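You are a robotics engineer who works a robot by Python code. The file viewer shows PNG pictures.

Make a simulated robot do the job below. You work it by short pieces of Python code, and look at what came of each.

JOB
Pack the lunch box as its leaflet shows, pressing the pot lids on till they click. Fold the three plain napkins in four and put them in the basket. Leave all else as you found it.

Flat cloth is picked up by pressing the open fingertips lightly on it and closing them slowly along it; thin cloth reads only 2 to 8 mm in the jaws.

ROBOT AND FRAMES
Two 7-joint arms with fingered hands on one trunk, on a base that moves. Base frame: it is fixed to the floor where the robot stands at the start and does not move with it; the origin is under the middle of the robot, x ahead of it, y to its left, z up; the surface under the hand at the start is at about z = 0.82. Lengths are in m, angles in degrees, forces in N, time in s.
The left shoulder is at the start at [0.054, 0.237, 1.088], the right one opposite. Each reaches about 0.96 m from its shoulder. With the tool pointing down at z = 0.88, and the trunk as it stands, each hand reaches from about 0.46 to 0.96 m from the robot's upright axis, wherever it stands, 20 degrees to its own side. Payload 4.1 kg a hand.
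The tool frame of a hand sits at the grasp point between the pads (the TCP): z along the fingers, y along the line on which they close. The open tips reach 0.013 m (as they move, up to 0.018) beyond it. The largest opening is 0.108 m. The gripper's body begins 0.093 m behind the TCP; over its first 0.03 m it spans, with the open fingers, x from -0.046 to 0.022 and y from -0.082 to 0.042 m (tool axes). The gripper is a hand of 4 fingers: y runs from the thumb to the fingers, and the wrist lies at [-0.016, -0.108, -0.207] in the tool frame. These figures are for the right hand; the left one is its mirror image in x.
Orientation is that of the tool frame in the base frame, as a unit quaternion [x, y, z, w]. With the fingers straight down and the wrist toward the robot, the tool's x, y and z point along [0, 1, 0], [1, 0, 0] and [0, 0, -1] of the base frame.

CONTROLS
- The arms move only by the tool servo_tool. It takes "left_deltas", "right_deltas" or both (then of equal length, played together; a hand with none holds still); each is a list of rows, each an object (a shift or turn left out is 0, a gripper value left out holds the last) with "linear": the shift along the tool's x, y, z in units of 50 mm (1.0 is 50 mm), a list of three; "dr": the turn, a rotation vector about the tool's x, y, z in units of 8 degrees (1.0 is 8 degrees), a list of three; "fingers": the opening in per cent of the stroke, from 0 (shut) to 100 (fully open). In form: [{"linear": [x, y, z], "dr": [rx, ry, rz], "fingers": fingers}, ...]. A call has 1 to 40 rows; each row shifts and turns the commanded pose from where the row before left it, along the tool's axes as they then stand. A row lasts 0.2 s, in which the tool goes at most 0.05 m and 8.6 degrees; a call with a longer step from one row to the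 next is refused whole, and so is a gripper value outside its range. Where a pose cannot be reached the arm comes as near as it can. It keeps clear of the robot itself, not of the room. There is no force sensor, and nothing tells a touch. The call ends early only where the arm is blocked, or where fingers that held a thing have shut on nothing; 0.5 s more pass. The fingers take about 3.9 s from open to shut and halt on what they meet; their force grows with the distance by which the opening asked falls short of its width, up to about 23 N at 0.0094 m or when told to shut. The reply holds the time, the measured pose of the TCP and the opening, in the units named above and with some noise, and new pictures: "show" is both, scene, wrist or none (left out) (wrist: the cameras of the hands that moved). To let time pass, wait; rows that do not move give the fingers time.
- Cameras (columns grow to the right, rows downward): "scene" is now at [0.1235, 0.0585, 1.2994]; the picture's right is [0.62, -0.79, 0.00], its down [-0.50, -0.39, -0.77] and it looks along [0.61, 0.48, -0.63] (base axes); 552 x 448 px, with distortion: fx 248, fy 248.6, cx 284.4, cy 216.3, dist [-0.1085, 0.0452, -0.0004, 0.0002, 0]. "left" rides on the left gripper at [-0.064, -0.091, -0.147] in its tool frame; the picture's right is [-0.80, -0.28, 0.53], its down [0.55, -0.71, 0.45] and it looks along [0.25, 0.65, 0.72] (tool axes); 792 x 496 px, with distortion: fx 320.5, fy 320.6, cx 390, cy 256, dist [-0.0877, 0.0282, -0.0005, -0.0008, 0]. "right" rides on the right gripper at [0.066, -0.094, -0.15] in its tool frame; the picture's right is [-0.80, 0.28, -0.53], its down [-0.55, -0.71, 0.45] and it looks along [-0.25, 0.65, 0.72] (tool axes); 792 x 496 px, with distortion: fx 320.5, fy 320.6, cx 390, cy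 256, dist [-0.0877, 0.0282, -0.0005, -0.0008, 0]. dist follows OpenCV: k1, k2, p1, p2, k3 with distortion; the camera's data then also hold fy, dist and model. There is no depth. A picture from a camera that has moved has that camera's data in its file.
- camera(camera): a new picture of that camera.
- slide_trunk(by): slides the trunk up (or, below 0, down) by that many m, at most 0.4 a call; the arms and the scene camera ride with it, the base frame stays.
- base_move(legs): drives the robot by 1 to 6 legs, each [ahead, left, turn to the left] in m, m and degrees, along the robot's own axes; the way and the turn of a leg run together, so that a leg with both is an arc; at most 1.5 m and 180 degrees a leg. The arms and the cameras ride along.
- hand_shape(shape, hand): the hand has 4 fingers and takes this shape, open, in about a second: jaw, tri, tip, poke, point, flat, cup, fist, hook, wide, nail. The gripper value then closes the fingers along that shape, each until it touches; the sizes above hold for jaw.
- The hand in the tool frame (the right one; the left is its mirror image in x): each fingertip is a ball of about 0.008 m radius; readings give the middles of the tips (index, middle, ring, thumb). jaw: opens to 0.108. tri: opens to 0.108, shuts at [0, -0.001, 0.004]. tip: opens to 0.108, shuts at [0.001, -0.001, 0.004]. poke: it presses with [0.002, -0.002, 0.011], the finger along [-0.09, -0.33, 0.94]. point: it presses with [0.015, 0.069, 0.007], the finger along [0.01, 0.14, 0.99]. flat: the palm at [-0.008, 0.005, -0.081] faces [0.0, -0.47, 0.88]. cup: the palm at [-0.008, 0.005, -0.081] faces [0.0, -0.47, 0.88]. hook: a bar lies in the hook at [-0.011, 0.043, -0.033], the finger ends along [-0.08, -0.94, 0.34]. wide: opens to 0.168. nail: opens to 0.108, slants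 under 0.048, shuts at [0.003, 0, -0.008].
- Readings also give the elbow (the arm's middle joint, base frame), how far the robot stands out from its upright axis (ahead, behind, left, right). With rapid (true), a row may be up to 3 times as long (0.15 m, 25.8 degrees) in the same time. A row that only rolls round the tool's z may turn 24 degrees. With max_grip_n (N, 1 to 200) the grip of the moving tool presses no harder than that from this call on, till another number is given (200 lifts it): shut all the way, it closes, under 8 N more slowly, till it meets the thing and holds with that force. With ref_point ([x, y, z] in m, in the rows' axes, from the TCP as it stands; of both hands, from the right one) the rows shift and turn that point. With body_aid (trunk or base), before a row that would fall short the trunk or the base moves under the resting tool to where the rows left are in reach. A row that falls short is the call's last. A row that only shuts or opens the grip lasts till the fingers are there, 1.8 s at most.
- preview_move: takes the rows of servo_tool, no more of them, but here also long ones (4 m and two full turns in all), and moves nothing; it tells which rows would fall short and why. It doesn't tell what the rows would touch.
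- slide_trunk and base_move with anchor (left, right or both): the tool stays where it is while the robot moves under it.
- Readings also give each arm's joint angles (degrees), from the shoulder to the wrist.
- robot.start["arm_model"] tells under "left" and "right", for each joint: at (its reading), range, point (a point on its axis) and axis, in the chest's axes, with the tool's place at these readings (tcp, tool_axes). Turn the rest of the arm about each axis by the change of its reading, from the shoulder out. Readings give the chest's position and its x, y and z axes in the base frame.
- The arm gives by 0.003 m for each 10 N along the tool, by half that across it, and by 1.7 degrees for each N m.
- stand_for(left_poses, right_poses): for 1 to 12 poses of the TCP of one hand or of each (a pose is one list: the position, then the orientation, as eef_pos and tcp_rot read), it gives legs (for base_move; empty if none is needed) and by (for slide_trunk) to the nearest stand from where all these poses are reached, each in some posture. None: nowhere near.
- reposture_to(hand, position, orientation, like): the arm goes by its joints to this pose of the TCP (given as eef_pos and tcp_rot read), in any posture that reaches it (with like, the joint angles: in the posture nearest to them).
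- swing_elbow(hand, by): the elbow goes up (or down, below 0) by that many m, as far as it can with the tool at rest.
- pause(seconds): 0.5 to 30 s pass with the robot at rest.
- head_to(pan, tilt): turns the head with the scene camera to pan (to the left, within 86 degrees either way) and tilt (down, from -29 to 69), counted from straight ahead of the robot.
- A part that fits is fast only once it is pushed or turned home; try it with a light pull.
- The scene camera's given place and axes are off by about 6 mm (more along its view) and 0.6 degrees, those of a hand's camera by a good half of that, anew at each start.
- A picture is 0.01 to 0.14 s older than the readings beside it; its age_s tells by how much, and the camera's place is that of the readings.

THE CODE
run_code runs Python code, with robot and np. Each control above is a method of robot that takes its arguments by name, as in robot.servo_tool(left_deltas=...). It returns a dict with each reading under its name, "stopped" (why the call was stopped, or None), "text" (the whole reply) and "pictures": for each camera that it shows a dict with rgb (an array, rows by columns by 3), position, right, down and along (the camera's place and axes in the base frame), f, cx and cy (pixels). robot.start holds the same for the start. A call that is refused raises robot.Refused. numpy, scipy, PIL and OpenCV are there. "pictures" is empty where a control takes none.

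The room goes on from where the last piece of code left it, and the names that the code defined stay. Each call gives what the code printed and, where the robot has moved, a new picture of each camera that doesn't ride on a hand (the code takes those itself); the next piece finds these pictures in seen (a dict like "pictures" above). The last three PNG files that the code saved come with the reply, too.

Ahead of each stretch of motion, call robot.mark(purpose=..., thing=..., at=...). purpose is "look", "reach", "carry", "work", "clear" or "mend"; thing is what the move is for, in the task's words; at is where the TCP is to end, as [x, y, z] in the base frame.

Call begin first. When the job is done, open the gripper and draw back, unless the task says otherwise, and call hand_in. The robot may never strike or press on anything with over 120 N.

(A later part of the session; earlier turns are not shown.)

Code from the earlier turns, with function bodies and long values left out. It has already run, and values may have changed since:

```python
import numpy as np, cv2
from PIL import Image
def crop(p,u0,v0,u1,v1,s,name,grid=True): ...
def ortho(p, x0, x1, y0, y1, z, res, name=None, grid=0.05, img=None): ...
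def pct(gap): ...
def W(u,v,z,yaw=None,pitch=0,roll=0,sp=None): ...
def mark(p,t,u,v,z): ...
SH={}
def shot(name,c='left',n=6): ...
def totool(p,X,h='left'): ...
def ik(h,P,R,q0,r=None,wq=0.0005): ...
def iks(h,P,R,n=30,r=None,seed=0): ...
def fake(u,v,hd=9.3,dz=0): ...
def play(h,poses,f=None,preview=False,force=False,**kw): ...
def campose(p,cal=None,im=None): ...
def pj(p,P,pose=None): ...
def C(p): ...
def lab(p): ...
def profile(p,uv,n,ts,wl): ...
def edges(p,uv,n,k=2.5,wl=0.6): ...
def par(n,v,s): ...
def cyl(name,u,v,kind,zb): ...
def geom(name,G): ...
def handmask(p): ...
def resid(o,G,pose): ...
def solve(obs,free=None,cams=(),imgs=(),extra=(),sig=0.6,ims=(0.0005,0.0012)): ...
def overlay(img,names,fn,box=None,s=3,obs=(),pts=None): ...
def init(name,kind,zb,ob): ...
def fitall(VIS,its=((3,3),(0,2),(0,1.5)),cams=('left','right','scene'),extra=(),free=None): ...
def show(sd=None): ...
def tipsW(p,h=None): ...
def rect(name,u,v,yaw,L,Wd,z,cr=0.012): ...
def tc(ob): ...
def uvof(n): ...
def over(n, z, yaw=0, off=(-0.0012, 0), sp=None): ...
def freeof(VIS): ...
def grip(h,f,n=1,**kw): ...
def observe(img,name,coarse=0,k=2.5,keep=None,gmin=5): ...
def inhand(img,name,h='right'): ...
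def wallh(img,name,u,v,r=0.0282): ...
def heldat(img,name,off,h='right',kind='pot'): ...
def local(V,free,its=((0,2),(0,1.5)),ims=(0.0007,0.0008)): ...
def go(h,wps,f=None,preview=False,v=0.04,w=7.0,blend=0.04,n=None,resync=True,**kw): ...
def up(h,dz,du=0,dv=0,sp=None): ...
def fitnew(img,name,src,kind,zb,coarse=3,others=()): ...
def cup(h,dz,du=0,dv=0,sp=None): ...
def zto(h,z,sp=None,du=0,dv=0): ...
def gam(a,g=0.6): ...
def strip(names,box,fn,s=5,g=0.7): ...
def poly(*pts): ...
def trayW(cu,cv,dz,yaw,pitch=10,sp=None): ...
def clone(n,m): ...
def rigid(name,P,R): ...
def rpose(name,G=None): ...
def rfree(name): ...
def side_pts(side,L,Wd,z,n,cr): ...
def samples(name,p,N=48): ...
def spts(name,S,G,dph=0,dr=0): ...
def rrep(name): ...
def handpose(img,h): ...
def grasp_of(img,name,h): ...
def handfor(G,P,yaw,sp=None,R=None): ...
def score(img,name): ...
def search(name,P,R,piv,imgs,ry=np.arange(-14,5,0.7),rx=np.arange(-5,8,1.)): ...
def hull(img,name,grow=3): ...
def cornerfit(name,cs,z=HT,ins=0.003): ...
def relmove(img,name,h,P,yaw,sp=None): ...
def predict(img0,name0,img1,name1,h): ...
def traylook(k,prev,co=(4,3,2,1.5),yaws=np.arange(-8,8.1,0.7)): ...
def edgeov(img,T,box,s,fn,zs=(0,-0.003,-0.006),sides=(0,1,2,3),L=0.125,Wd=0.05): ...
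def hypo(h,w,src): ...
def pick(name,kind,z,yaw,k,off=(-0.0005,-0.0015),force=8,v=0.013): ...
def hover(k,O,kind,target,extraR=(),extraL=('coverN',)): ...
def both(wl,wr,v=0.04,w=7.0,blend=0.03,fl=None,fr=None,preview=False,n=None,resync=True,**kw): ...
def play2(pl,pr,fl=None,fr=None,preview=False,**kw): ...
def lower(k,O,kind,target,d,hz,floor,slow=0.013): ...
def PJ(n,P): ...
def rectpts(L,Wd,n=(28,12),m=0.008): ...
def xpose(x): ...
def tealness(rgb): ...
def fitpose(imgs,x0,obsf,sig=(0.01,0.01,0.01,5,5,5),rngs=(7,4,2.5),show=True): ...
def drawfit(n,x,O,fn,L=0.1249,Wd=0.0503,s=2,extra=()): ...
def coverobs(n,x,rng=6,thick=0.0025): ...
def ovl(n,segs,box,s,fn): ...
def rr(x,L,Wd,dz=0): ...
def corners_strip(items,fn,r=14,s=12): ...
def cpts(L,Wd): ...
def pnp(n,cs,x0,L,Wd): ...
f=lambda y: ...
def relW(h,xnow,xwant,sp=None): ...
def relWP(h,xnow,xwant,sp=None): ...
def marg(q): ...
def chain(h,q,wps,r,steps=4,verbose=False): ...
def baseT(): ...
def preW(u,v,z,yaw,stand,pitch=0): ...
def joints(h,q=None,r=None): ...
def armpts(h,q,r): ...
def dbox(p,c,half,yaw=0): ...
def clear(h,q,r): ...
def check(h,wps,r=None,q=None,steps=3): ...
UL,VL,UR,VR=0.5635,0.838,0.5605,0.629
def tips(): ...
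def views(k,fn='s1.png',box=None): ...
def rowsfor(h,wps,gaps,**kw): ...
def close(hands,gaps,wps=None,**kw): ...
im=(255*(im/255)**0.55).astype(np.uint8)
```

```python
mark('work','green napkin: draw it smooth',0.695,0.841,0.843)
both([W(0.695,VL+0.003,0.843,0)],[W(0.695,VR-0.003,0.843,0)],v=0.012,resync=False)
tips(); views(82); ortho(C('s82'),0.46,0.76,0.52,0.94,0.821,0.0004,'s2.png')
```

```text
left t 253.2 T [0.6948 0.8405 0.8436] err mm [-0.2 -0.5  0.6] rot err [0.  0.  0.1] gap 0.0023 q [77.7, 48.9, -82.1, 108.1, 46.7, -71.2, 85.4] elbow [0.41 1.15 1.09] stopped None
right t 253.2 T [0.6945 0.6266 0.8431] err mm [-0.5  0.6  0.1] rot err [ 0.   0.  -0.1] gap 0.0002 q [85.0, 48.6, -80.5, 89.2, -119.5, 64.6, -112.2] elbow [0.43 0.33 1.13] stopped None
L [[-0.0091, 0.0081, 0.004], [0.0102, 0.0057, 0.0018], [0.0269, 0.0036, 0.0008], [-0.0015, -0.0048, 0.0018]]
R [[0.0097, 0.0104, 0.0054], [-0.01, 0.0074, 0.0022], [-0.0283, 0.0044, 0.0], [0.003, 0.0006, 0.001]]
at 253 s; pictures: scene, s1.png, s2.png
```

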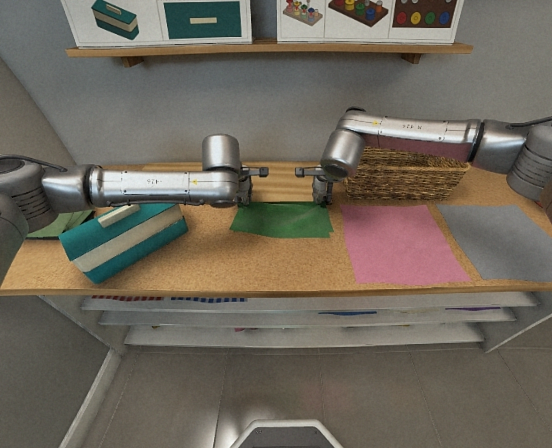

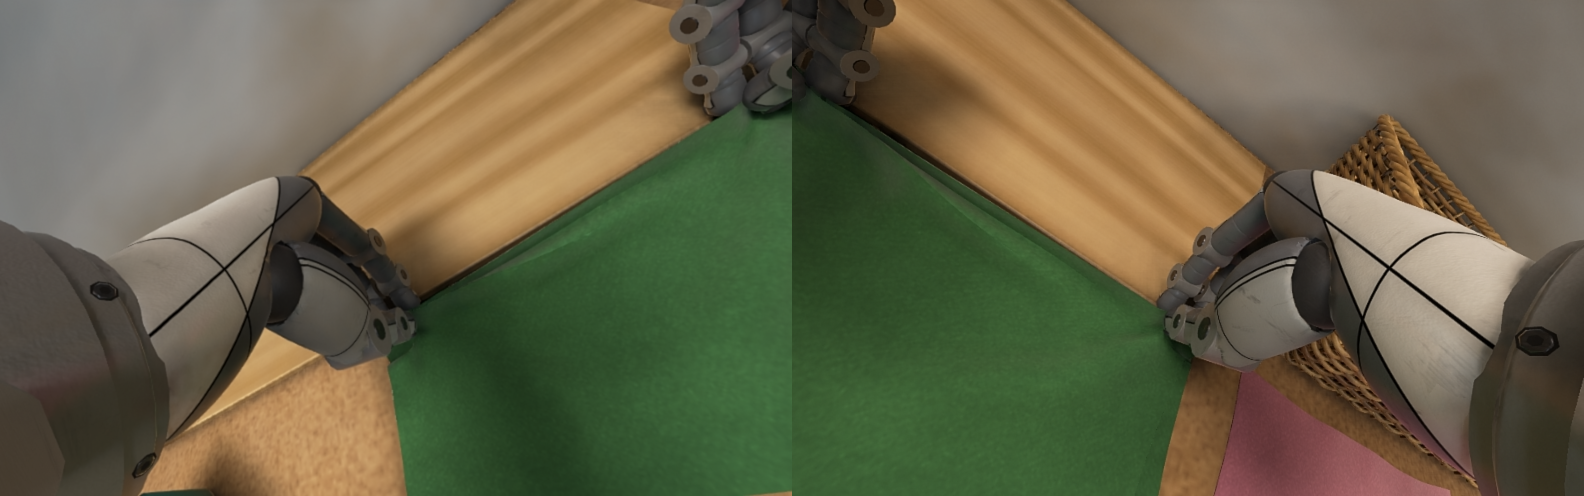

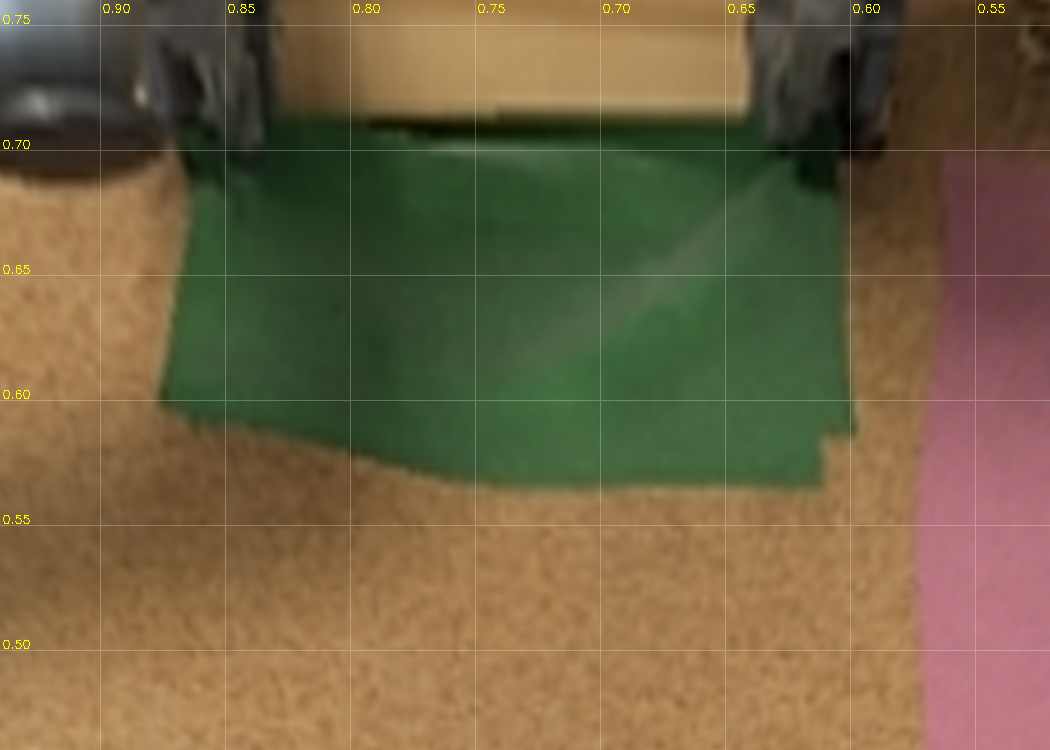

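```python
mark('clear','green napkin',0.68,0.841,0.90)
close(['left','right'],[0.008,0.014,0.02,0.026,0.03])
both([cup('left',0.03,0.003)],[cup('right',0.03,0.003)],v=0.015,fl=pct(0.036),fr=pct(0.036),resync=False)
tips(); views(83); ortho(C('s83'),0.46,0.76,0.52,0.94,0.821,0.0004,'s2.png')
```

```text
left t 256.4 T [0.6949 0.8409 0.8434] err mm [-0.1 -0.1  0.4] rot err [0.  0.  0.1] gap 0.0268 q [77.6, 48.9, -82.1, 108.1, 46.7, -71.1, 85.4] elbow [0.41 1.15 1.09] stopped None
right t 256.4 T [0.6945 0.6263 0.843 ] err mm [-0.5  0.3  0. ] rot err [ 0.  -0.2 -0.2] gap 0.0289 q [85.0, 48.6, -80.6, 89.3, -119.6, 64.6, -112.2] elbow [0.43 0.33 1.13] stopped None
left t 257.5 T [0.6979 0.841  0.8734] err mm [-0.1 -0.   0.4] rot err [0.  0.  0.1] gap 0.0321 q [79.9, 49.7, -80.4, 108.4, 50.0, -72.6, 83.7] elbow [0.41 1.15 1.1 ] stopped None
right t 257.5 T [0.6981 0.6254 0.8732] err mm [ 0.1 -0.6  0.2] rot err [ 0.  -0.2 -0.2] gap 0.0343 q [87.1, 49.6, -79.5, 88.7, -116.8, 66.0, -114.4] elbow [0.42 0.33 1.15] stopped None
L [[-0.0086, 0.0261, 0.0049], [0.009, 0.025, 0.0038], [0.0283, 0.0259, 0.0015], [0.0018, -0.026, 0.0033]]
R [[0.0093, 0.0248, 0.0038], [-0.0088, 0.0254, 0.0047], [-0.0286, 0.0259, 0.0002], [-0.0024, -0.0262, 0.003]]
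at 257 s; pictures: scene, s1.png, s2.png
```

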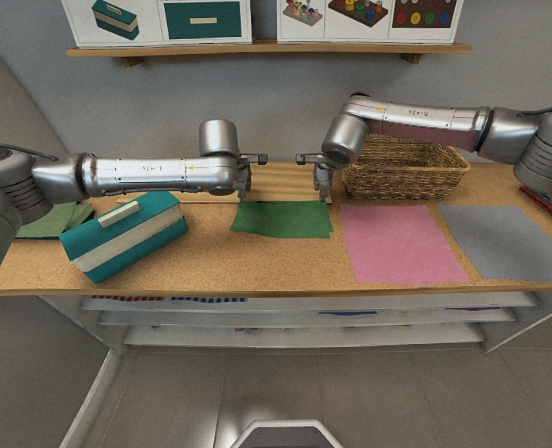

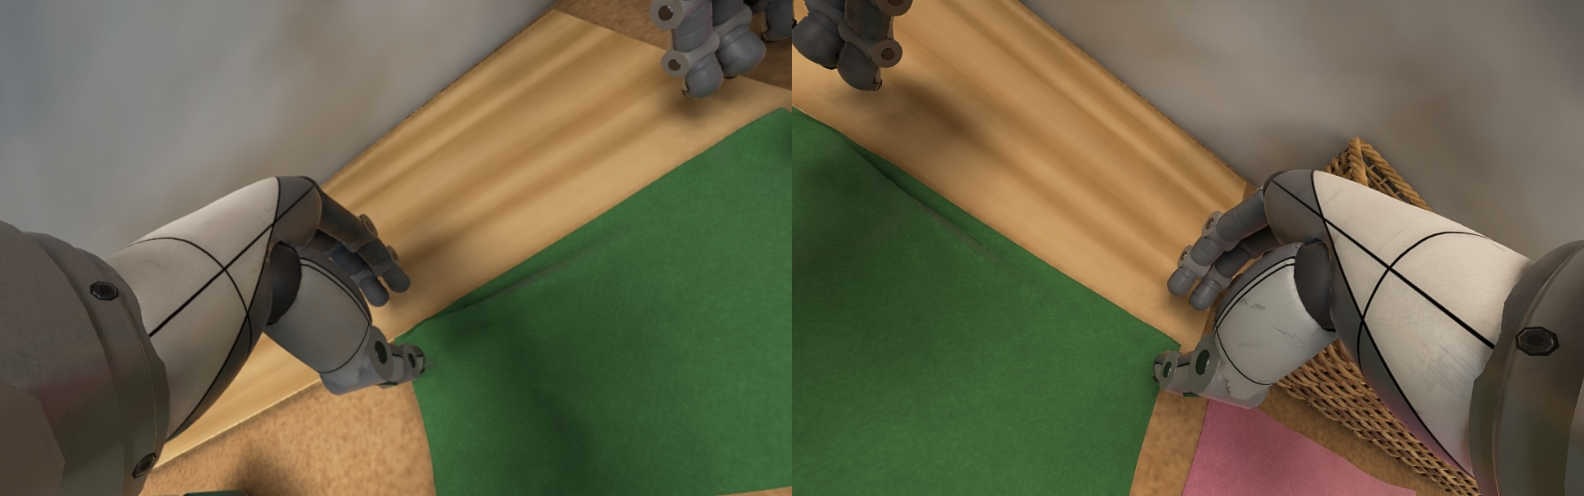

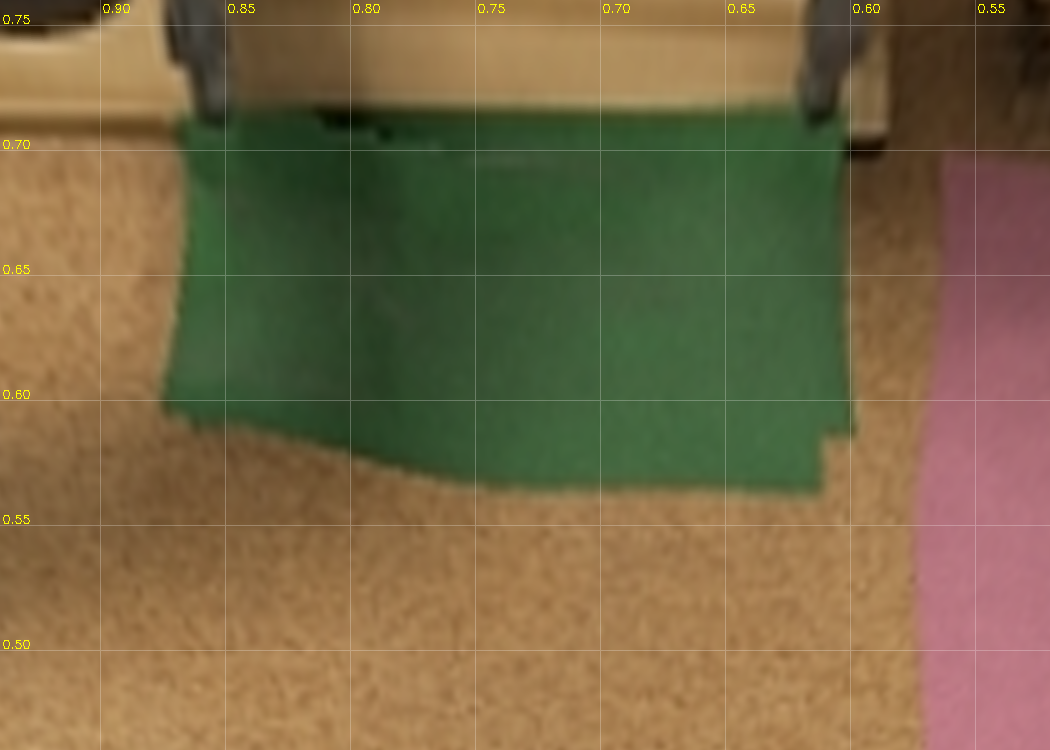

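```python
mark('reach','green napkin',0.632,0.736,0.85)
wl=[W(0.67,0.80,0.90,-45),W(0.632,0.736,0.885,-90),W(0.632,0.736,0.855,-90,sp=0.02)]
wr=[W(0.66,0.58,0.915,8),W(0.60,0.55,0.91,15)]
check('left',wl)
both(wl,wr,fl=pct(0.055),fr=pct(0.045),blend=0.02)
views(84); ortho(C('s84'),0.46,0.76,0.52,0.94,0.821,0.0004,'s2.png')
```

```text
left [0.67 0.8  0.9 ] marg 36 err 0.0 elbow [0.41 1.17 1.11] {}
left [0.632 0.736 0.885] marg 48 err 0.0 elbow [0.44 1.11 1.09] {}
left [0.632 0.736 0.855] marg 48 err 0.0 elbow [0.44 1.11 1.07] {}
left t 261.6 T [0.6319 0.7359 0.8548] err mm [-0.1 -0.1 -0.2] rot err [ 0.1 -0.1 -0.4] gap 0.0516 q [80.9, 43.2, -72.8, 96.0, 105.2, -54.0, -27.6] elbow [0.43 1.12 1.1 ] stopped None
right t 261.6 T [0.5997 0.5498 0.9099] err mm [-0.3 -0.2 -0.1] rot err [0.1 0.1 0.2] gap 0.0432 q [84.6, 70.5, -76.4, 109.7, -108.2, 59.1, -129.6] elbow [0.34 0.22 1.17] stopped None
at 262 s; pictures: scene, s1.png, s2.png
```

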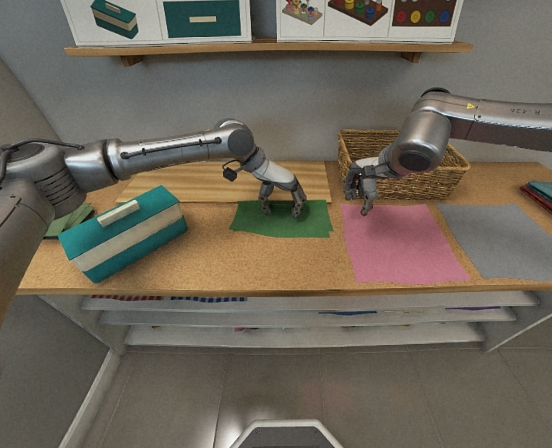

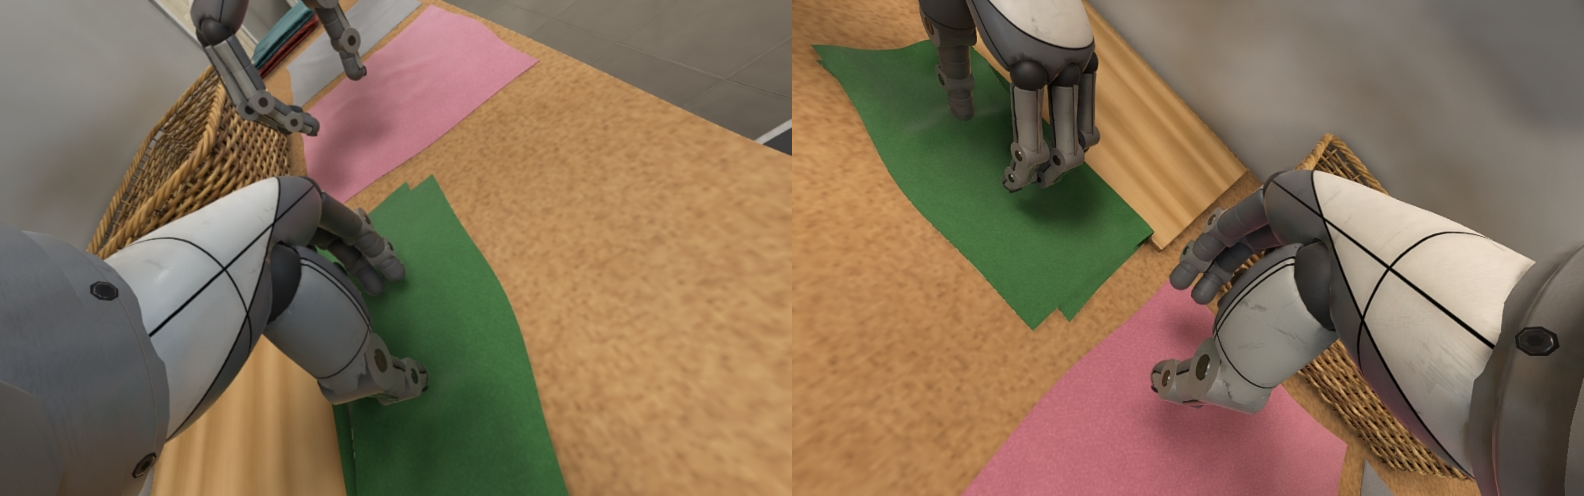

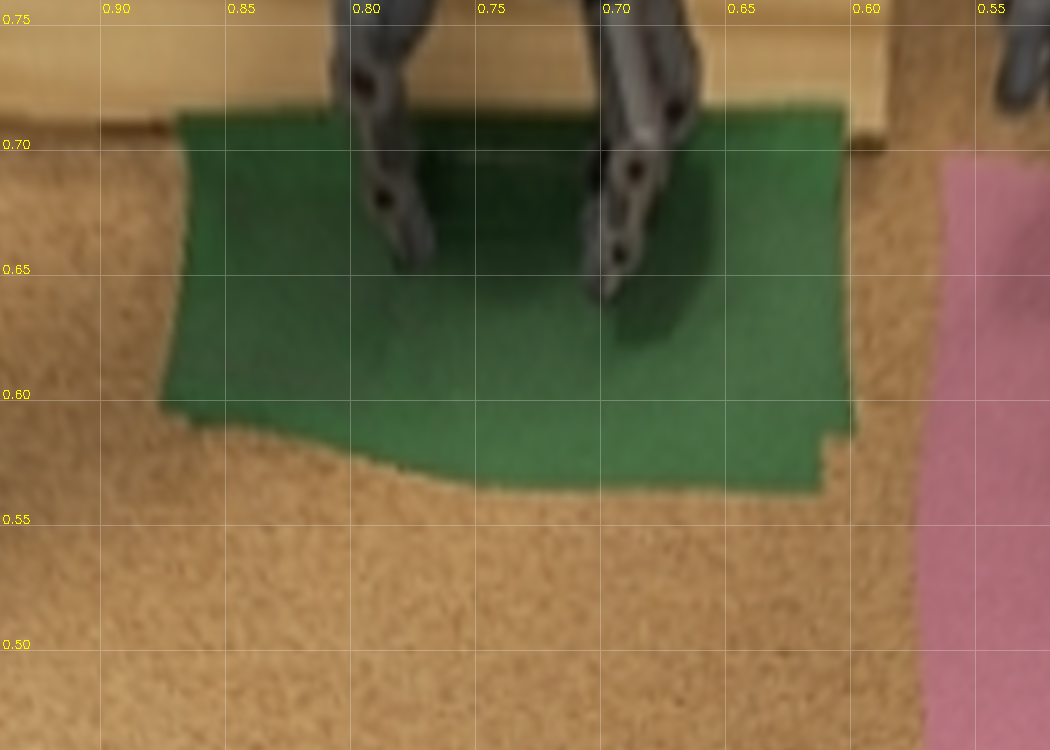

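```python
go('left',[W(0.632,0.736,0.84,-90),W(0.632,0.736,0.8315,-90,sp=0.004)],v=0.012,blend=0.002,f=pct(0.055))
mark('work','green napkin: pinch for the second fold',0.632,0.736,0.8335)
close(['left'],[0.051,0.047,0.043,0.039,0.035,0.031,0.027])
tips(); views(85); crop(SH['s85'],215,185,345,255,10,'s2.png')
```

```text
left t 263.1 T [0.6319 0.7359 0.8339] err mm [-0.1 -0.1  2.4] rot err [-0.1 -0.1  0.2] gap 0.0539 q [79.0, 42.6, -73.4, 95.7, 103.5, -52.5, -27.6] elbow [0.43 1.12 1.08] stopped None
left t 265.7 T [0.6318 0.7352 0.8341] err mm [-0.2 -0.8  2.6] rot err [-0.2 -0.1  0.1] gap 0.0268 q [79.0, 42.6, -73.4, 95.8, 103.5, -52.5, -27.6] elbow [0.43 1.11 1.08] stopped None
L [[-0.0093, 0.021, 0.0037], [0.0097, 0.0213, 0.0042], [0.0272, 0.0212, 0.0002], [0.0012, -0.0217, 0.0031]]
R [[0.0089, 0.0295, 0.0047], [-0.0087, 0.0302, 0.0044], [-0.0278, 0.0308, 0.0004], [-0.0038, -0.031, 0.0037]]
at 266 s; pictures: scene, s1.png, s2.png
```

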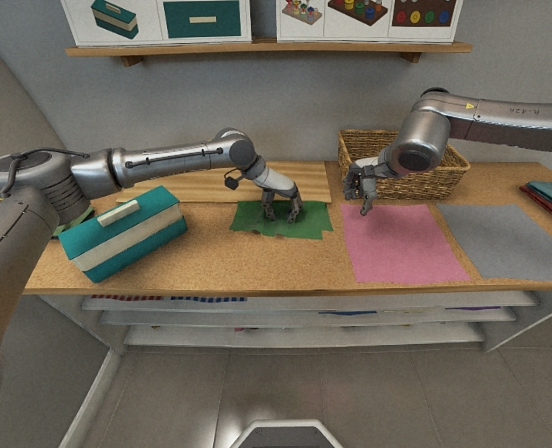

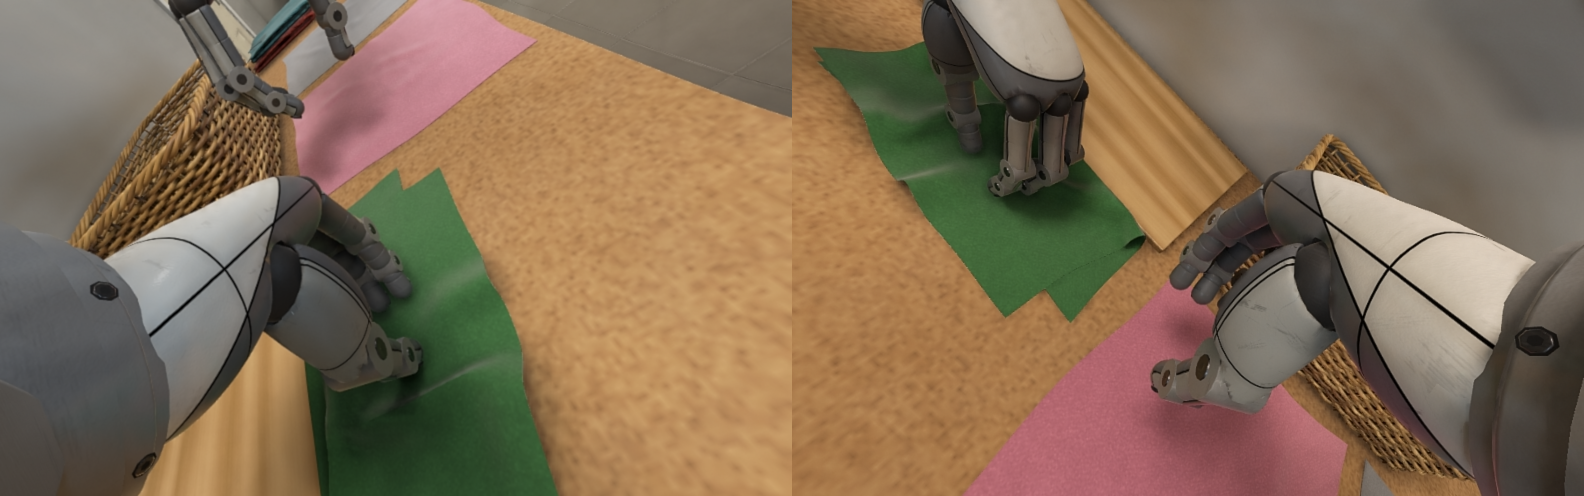

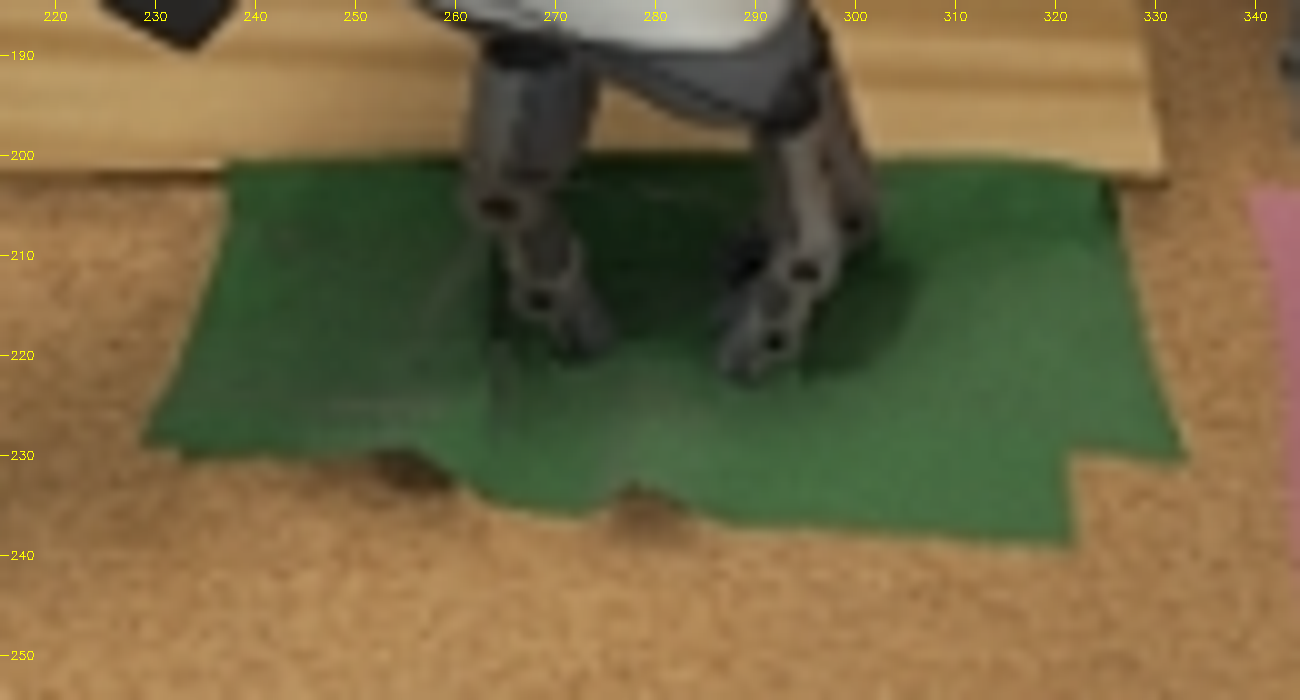

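```python
close(['left'],[0.027,0.027,0.023,0.019,0.015,0.011,0.007,0.0,0.0,0.0],{'left':[W(0.632,0.736,0.8312,-90,1.5,sp=0.002),W(0.632,0.7361,0.8308,-90,2.0,sp=0.0002)]})
tips(); views(86)
mark('work','green napkin: lift by the middle',0.632,0.736,0.858)
go('left',[W(0.632,0.736,0.858,-90,1.0)],v=0.008,resync=False)
tips(); views(87,'s2.png'); strip(['s86','s87'],(215,180,345,255),'s3.png',6)
```

```text
left t 268.2 T [0.6314 0.736  0.8333] err mm [-0.6 -0.1  2.5] rot err [0.2 0.1 0.2] gap 0.0056 q [78.9, 43.3, -73.7, 96.1, 105.0, -50.8, -28.9] elbow [0.43 1.12 1.08] stopped None
L [[-0.0084, 0.0107, 0.0039], [0.0116, 0.0059, 0.0031], [0.0269, 0.005, 0.0002], [-0.0022, -0.0031, -0.0003]]
R [[0.0089, 0.0295, 0.0047], [-0.0087, 0.0302, 0.0044], [-0.0278, 0.0308, 0.0004], [-0.0038, -0.031, 0.0037]]
left t 269.8 T [0.632  0.7353 0.8587] err mm [ 0.  -0.7  0.7] rot err [-0.1 -0.   0.2] gap 0.0031 q [80.8, 43.8, -72.4, 96.4, 106.1, -53.1, -27.6] elbow [0.43 1.12 1.1 ] stopped None
L [[-0.0095, 0.0086, 0.0041], [0.0093, 0.0066, 0.0026], [0.0269, 0.0036, 0.0003], [-0.0027, -0.0019, -0.0006]]
R [[0.0089, 0.0295, 0.0047], [-0.0087, 0.0302, 0.0044], [-0.0278, 0.0308, 0.0004], [-0.0038, -0.031, 0.0037]]
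at 270 s; pictures: scene, s1.png, s2.png, s3.png
```

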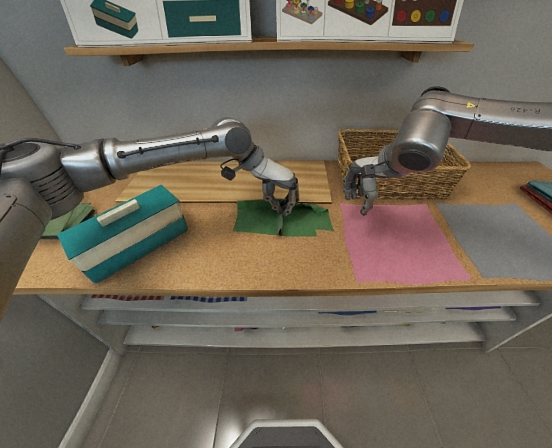

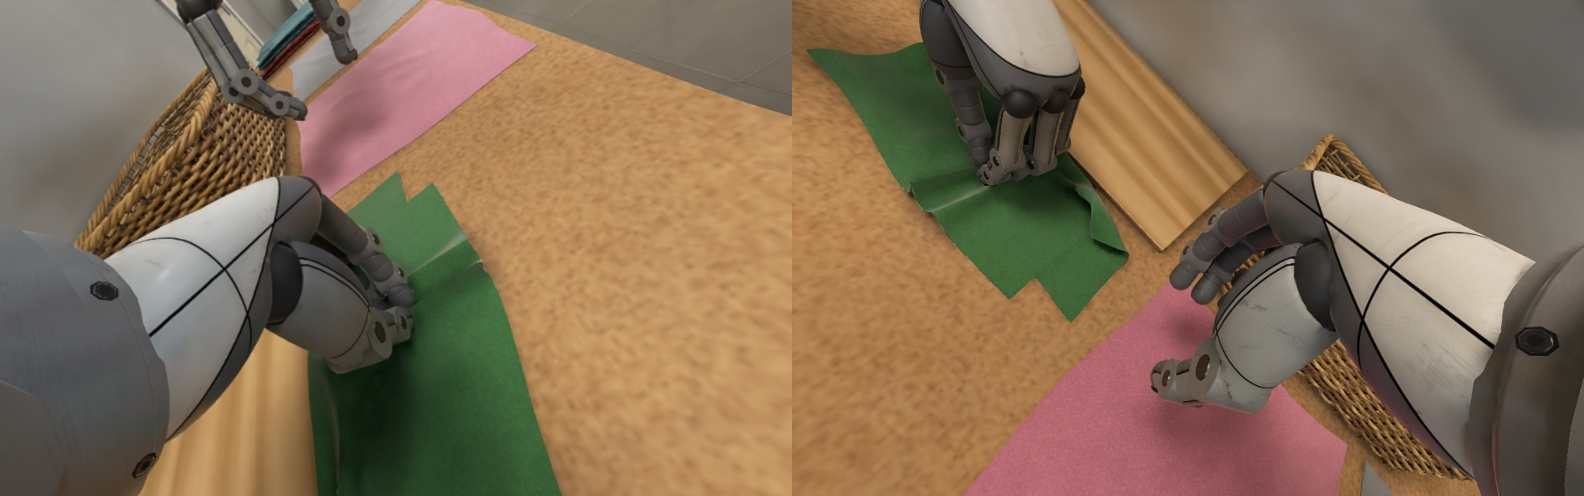

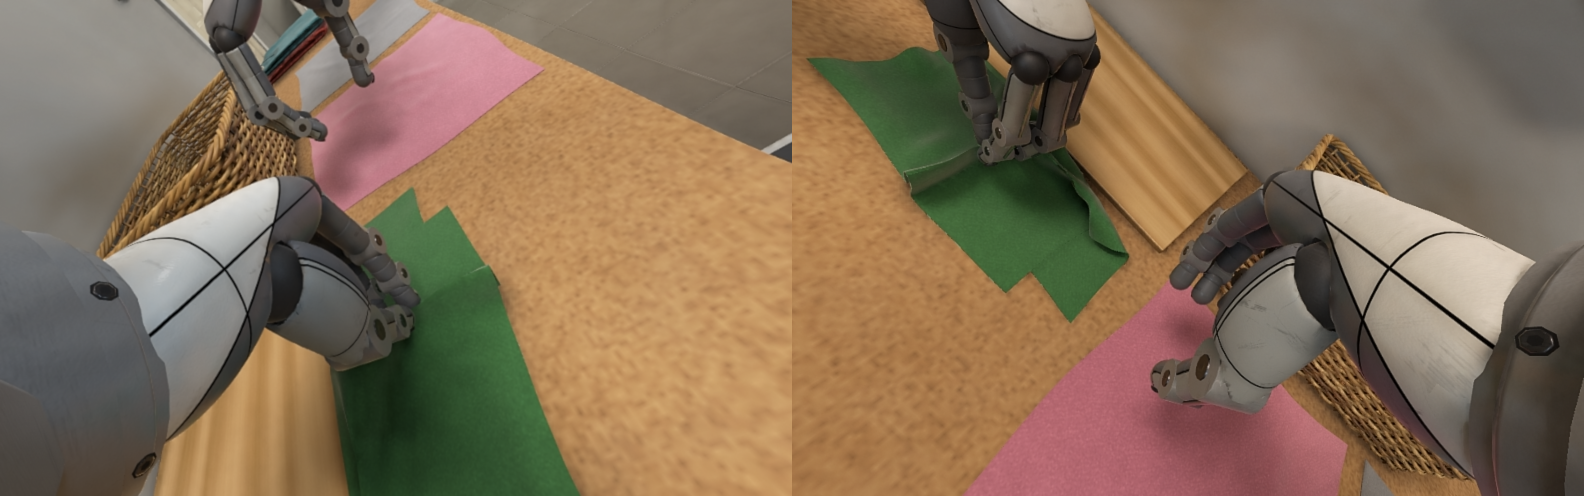

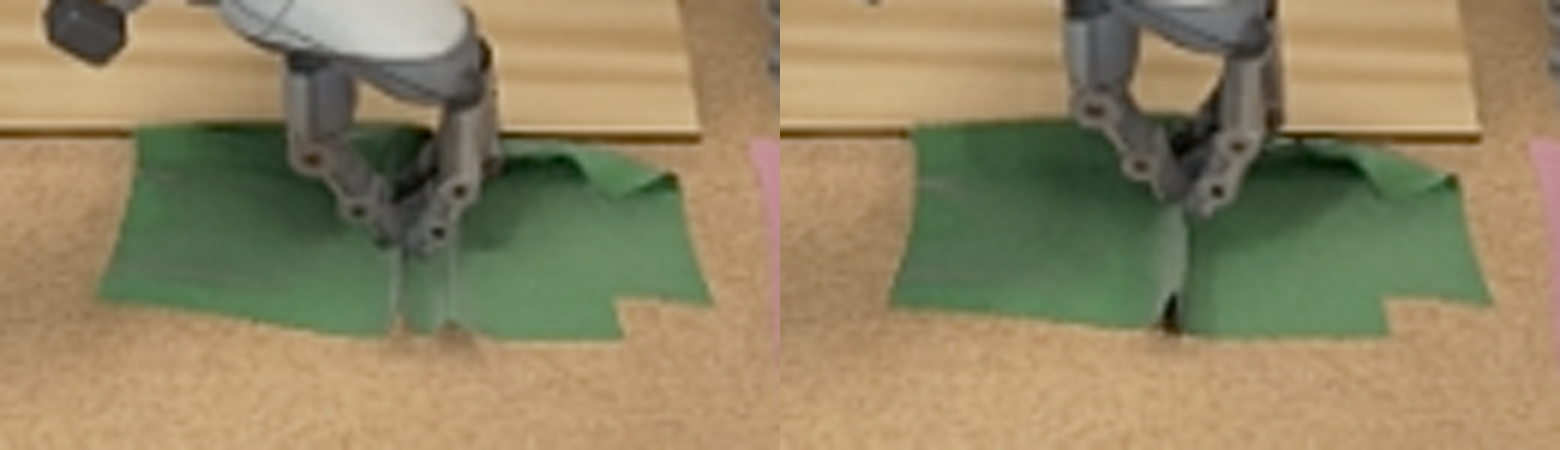

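```python
def gcrop(n,box,s,fn,g=0.7):
    u0,v0,u1,v1=box; im=SH[n]['rgb'][v0:v1,u0:u1].astype(float); im=(255*(im/255)**g).astype(np.uint8)
    Image.fromarray(cv2.resize(im,None,fx=s,fy=s,interpolation=cv2.INTER_CUBIC)).save(fn)
gcrop('b87',(0,20,360,340),4,'s1.png'); gcrop('s87',(225,190,340,245),12,'s2.png'); gcrop('a87',(320,170,600,496),3,'s3.png')
```

```text
at 270 s; pictures: s1.png, s2.png, s3.png
```

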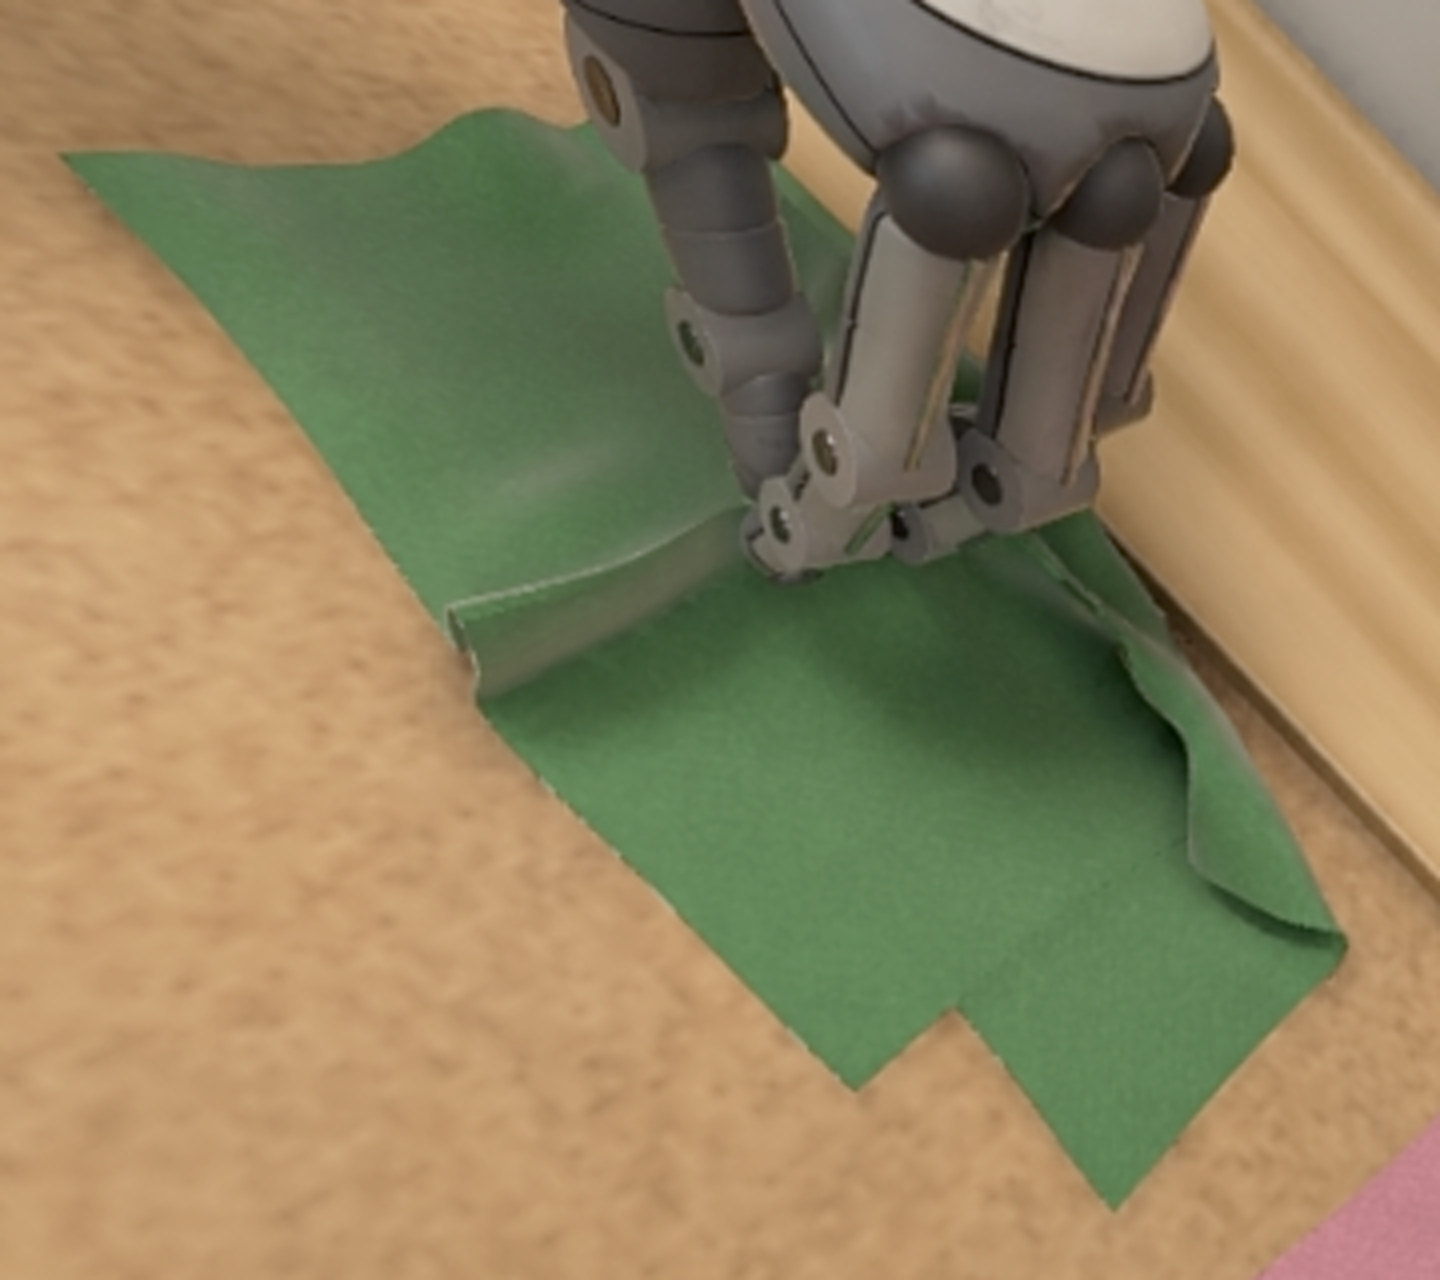

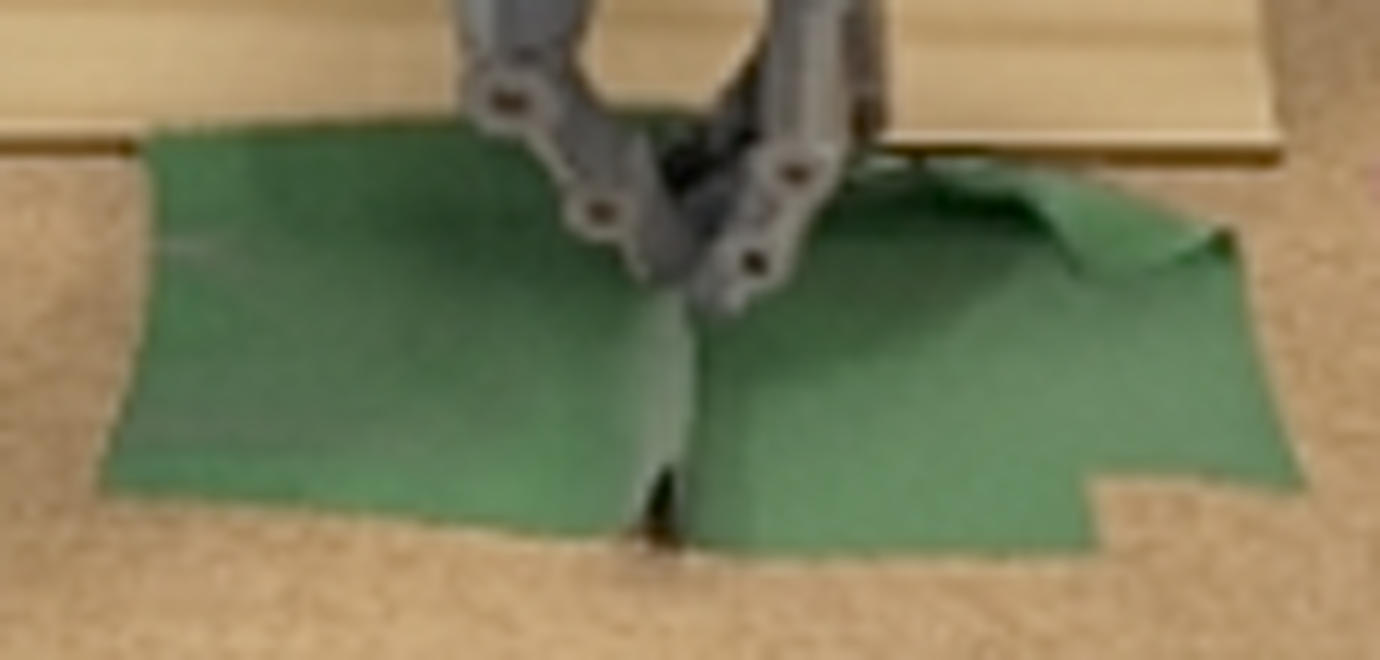

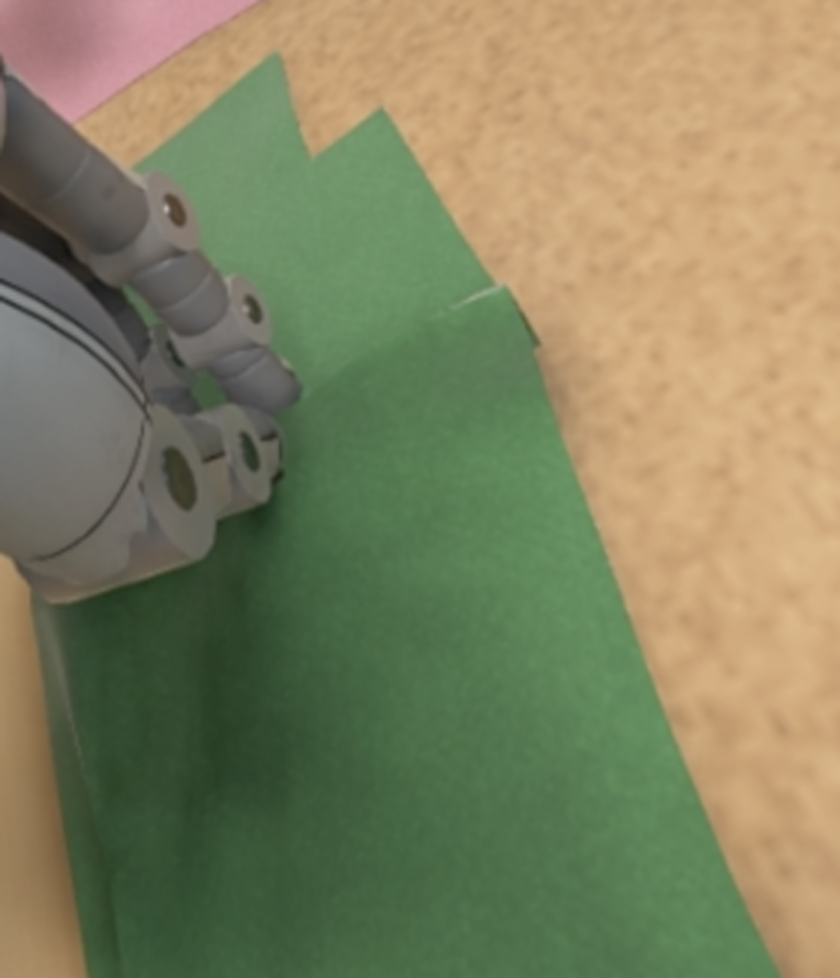

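```python
mark('mend','green napkin: push the upper layer back',0.632,0.734,0.8335)
go('left',[W(0.632,0.736,0.838,-90,1.0),W(0.632,0.736,0.8322,-90,1.0,sp=0.003)],v=0.01,blend=0.002,resync=False)
close(['left'],[0.008,0.014,0.019,0.024,0.029,0.034,0.039,0.044,0.049,0.054,0.058],{'left':[W(0.632,0.7335,0.8322,-90,1.0)]})
tips(); views(88); gcrop('b88',(0,20,360,340),4,'s2.png'); ortho(C('s88'),0.52,0.76,0.56,0.92,0.820,0.0003,'s3.png')
```

```text
left t 271.3 T [0.6319 0.7358 0.8338] err mm [-0.1 -0.2  1.6] rot err [-0.3  0.1  0.2] gap 0.0032 q [78.7, 43.0, -73.1, 95.9, 104.4, -51.8, -28.3] elbow [0.43 1.12 1.08] stopped None
left t 274.8 T [0.6316 0.7336 0.8339] err mm [-0.4  0.1  1.7] rot err [-0.   0.1  0.2] gap 0.0597 q [79.0, 42.7, -73.3, 95.8, 104.2, -51.9, -28.0] elbow [0.43 1.12 1.08] stopped None
L [[-0.0088, 0.0358, 0.004], [0.0106, 0.0358, 0.0034], [0.0276, 0.0368, -0.0002], [0.0043, -0.0398, 0.0029]]
R [[0.0089, 0.0295, 0.0047], [-0.0087, 0.0302, 0.0044], [-0.0278, 0.0308, 0.0004], [-0.0038, -0.031, 0.0037]]
at 275 s; pictures: scene, s1.png, s2.png, s3.png
```

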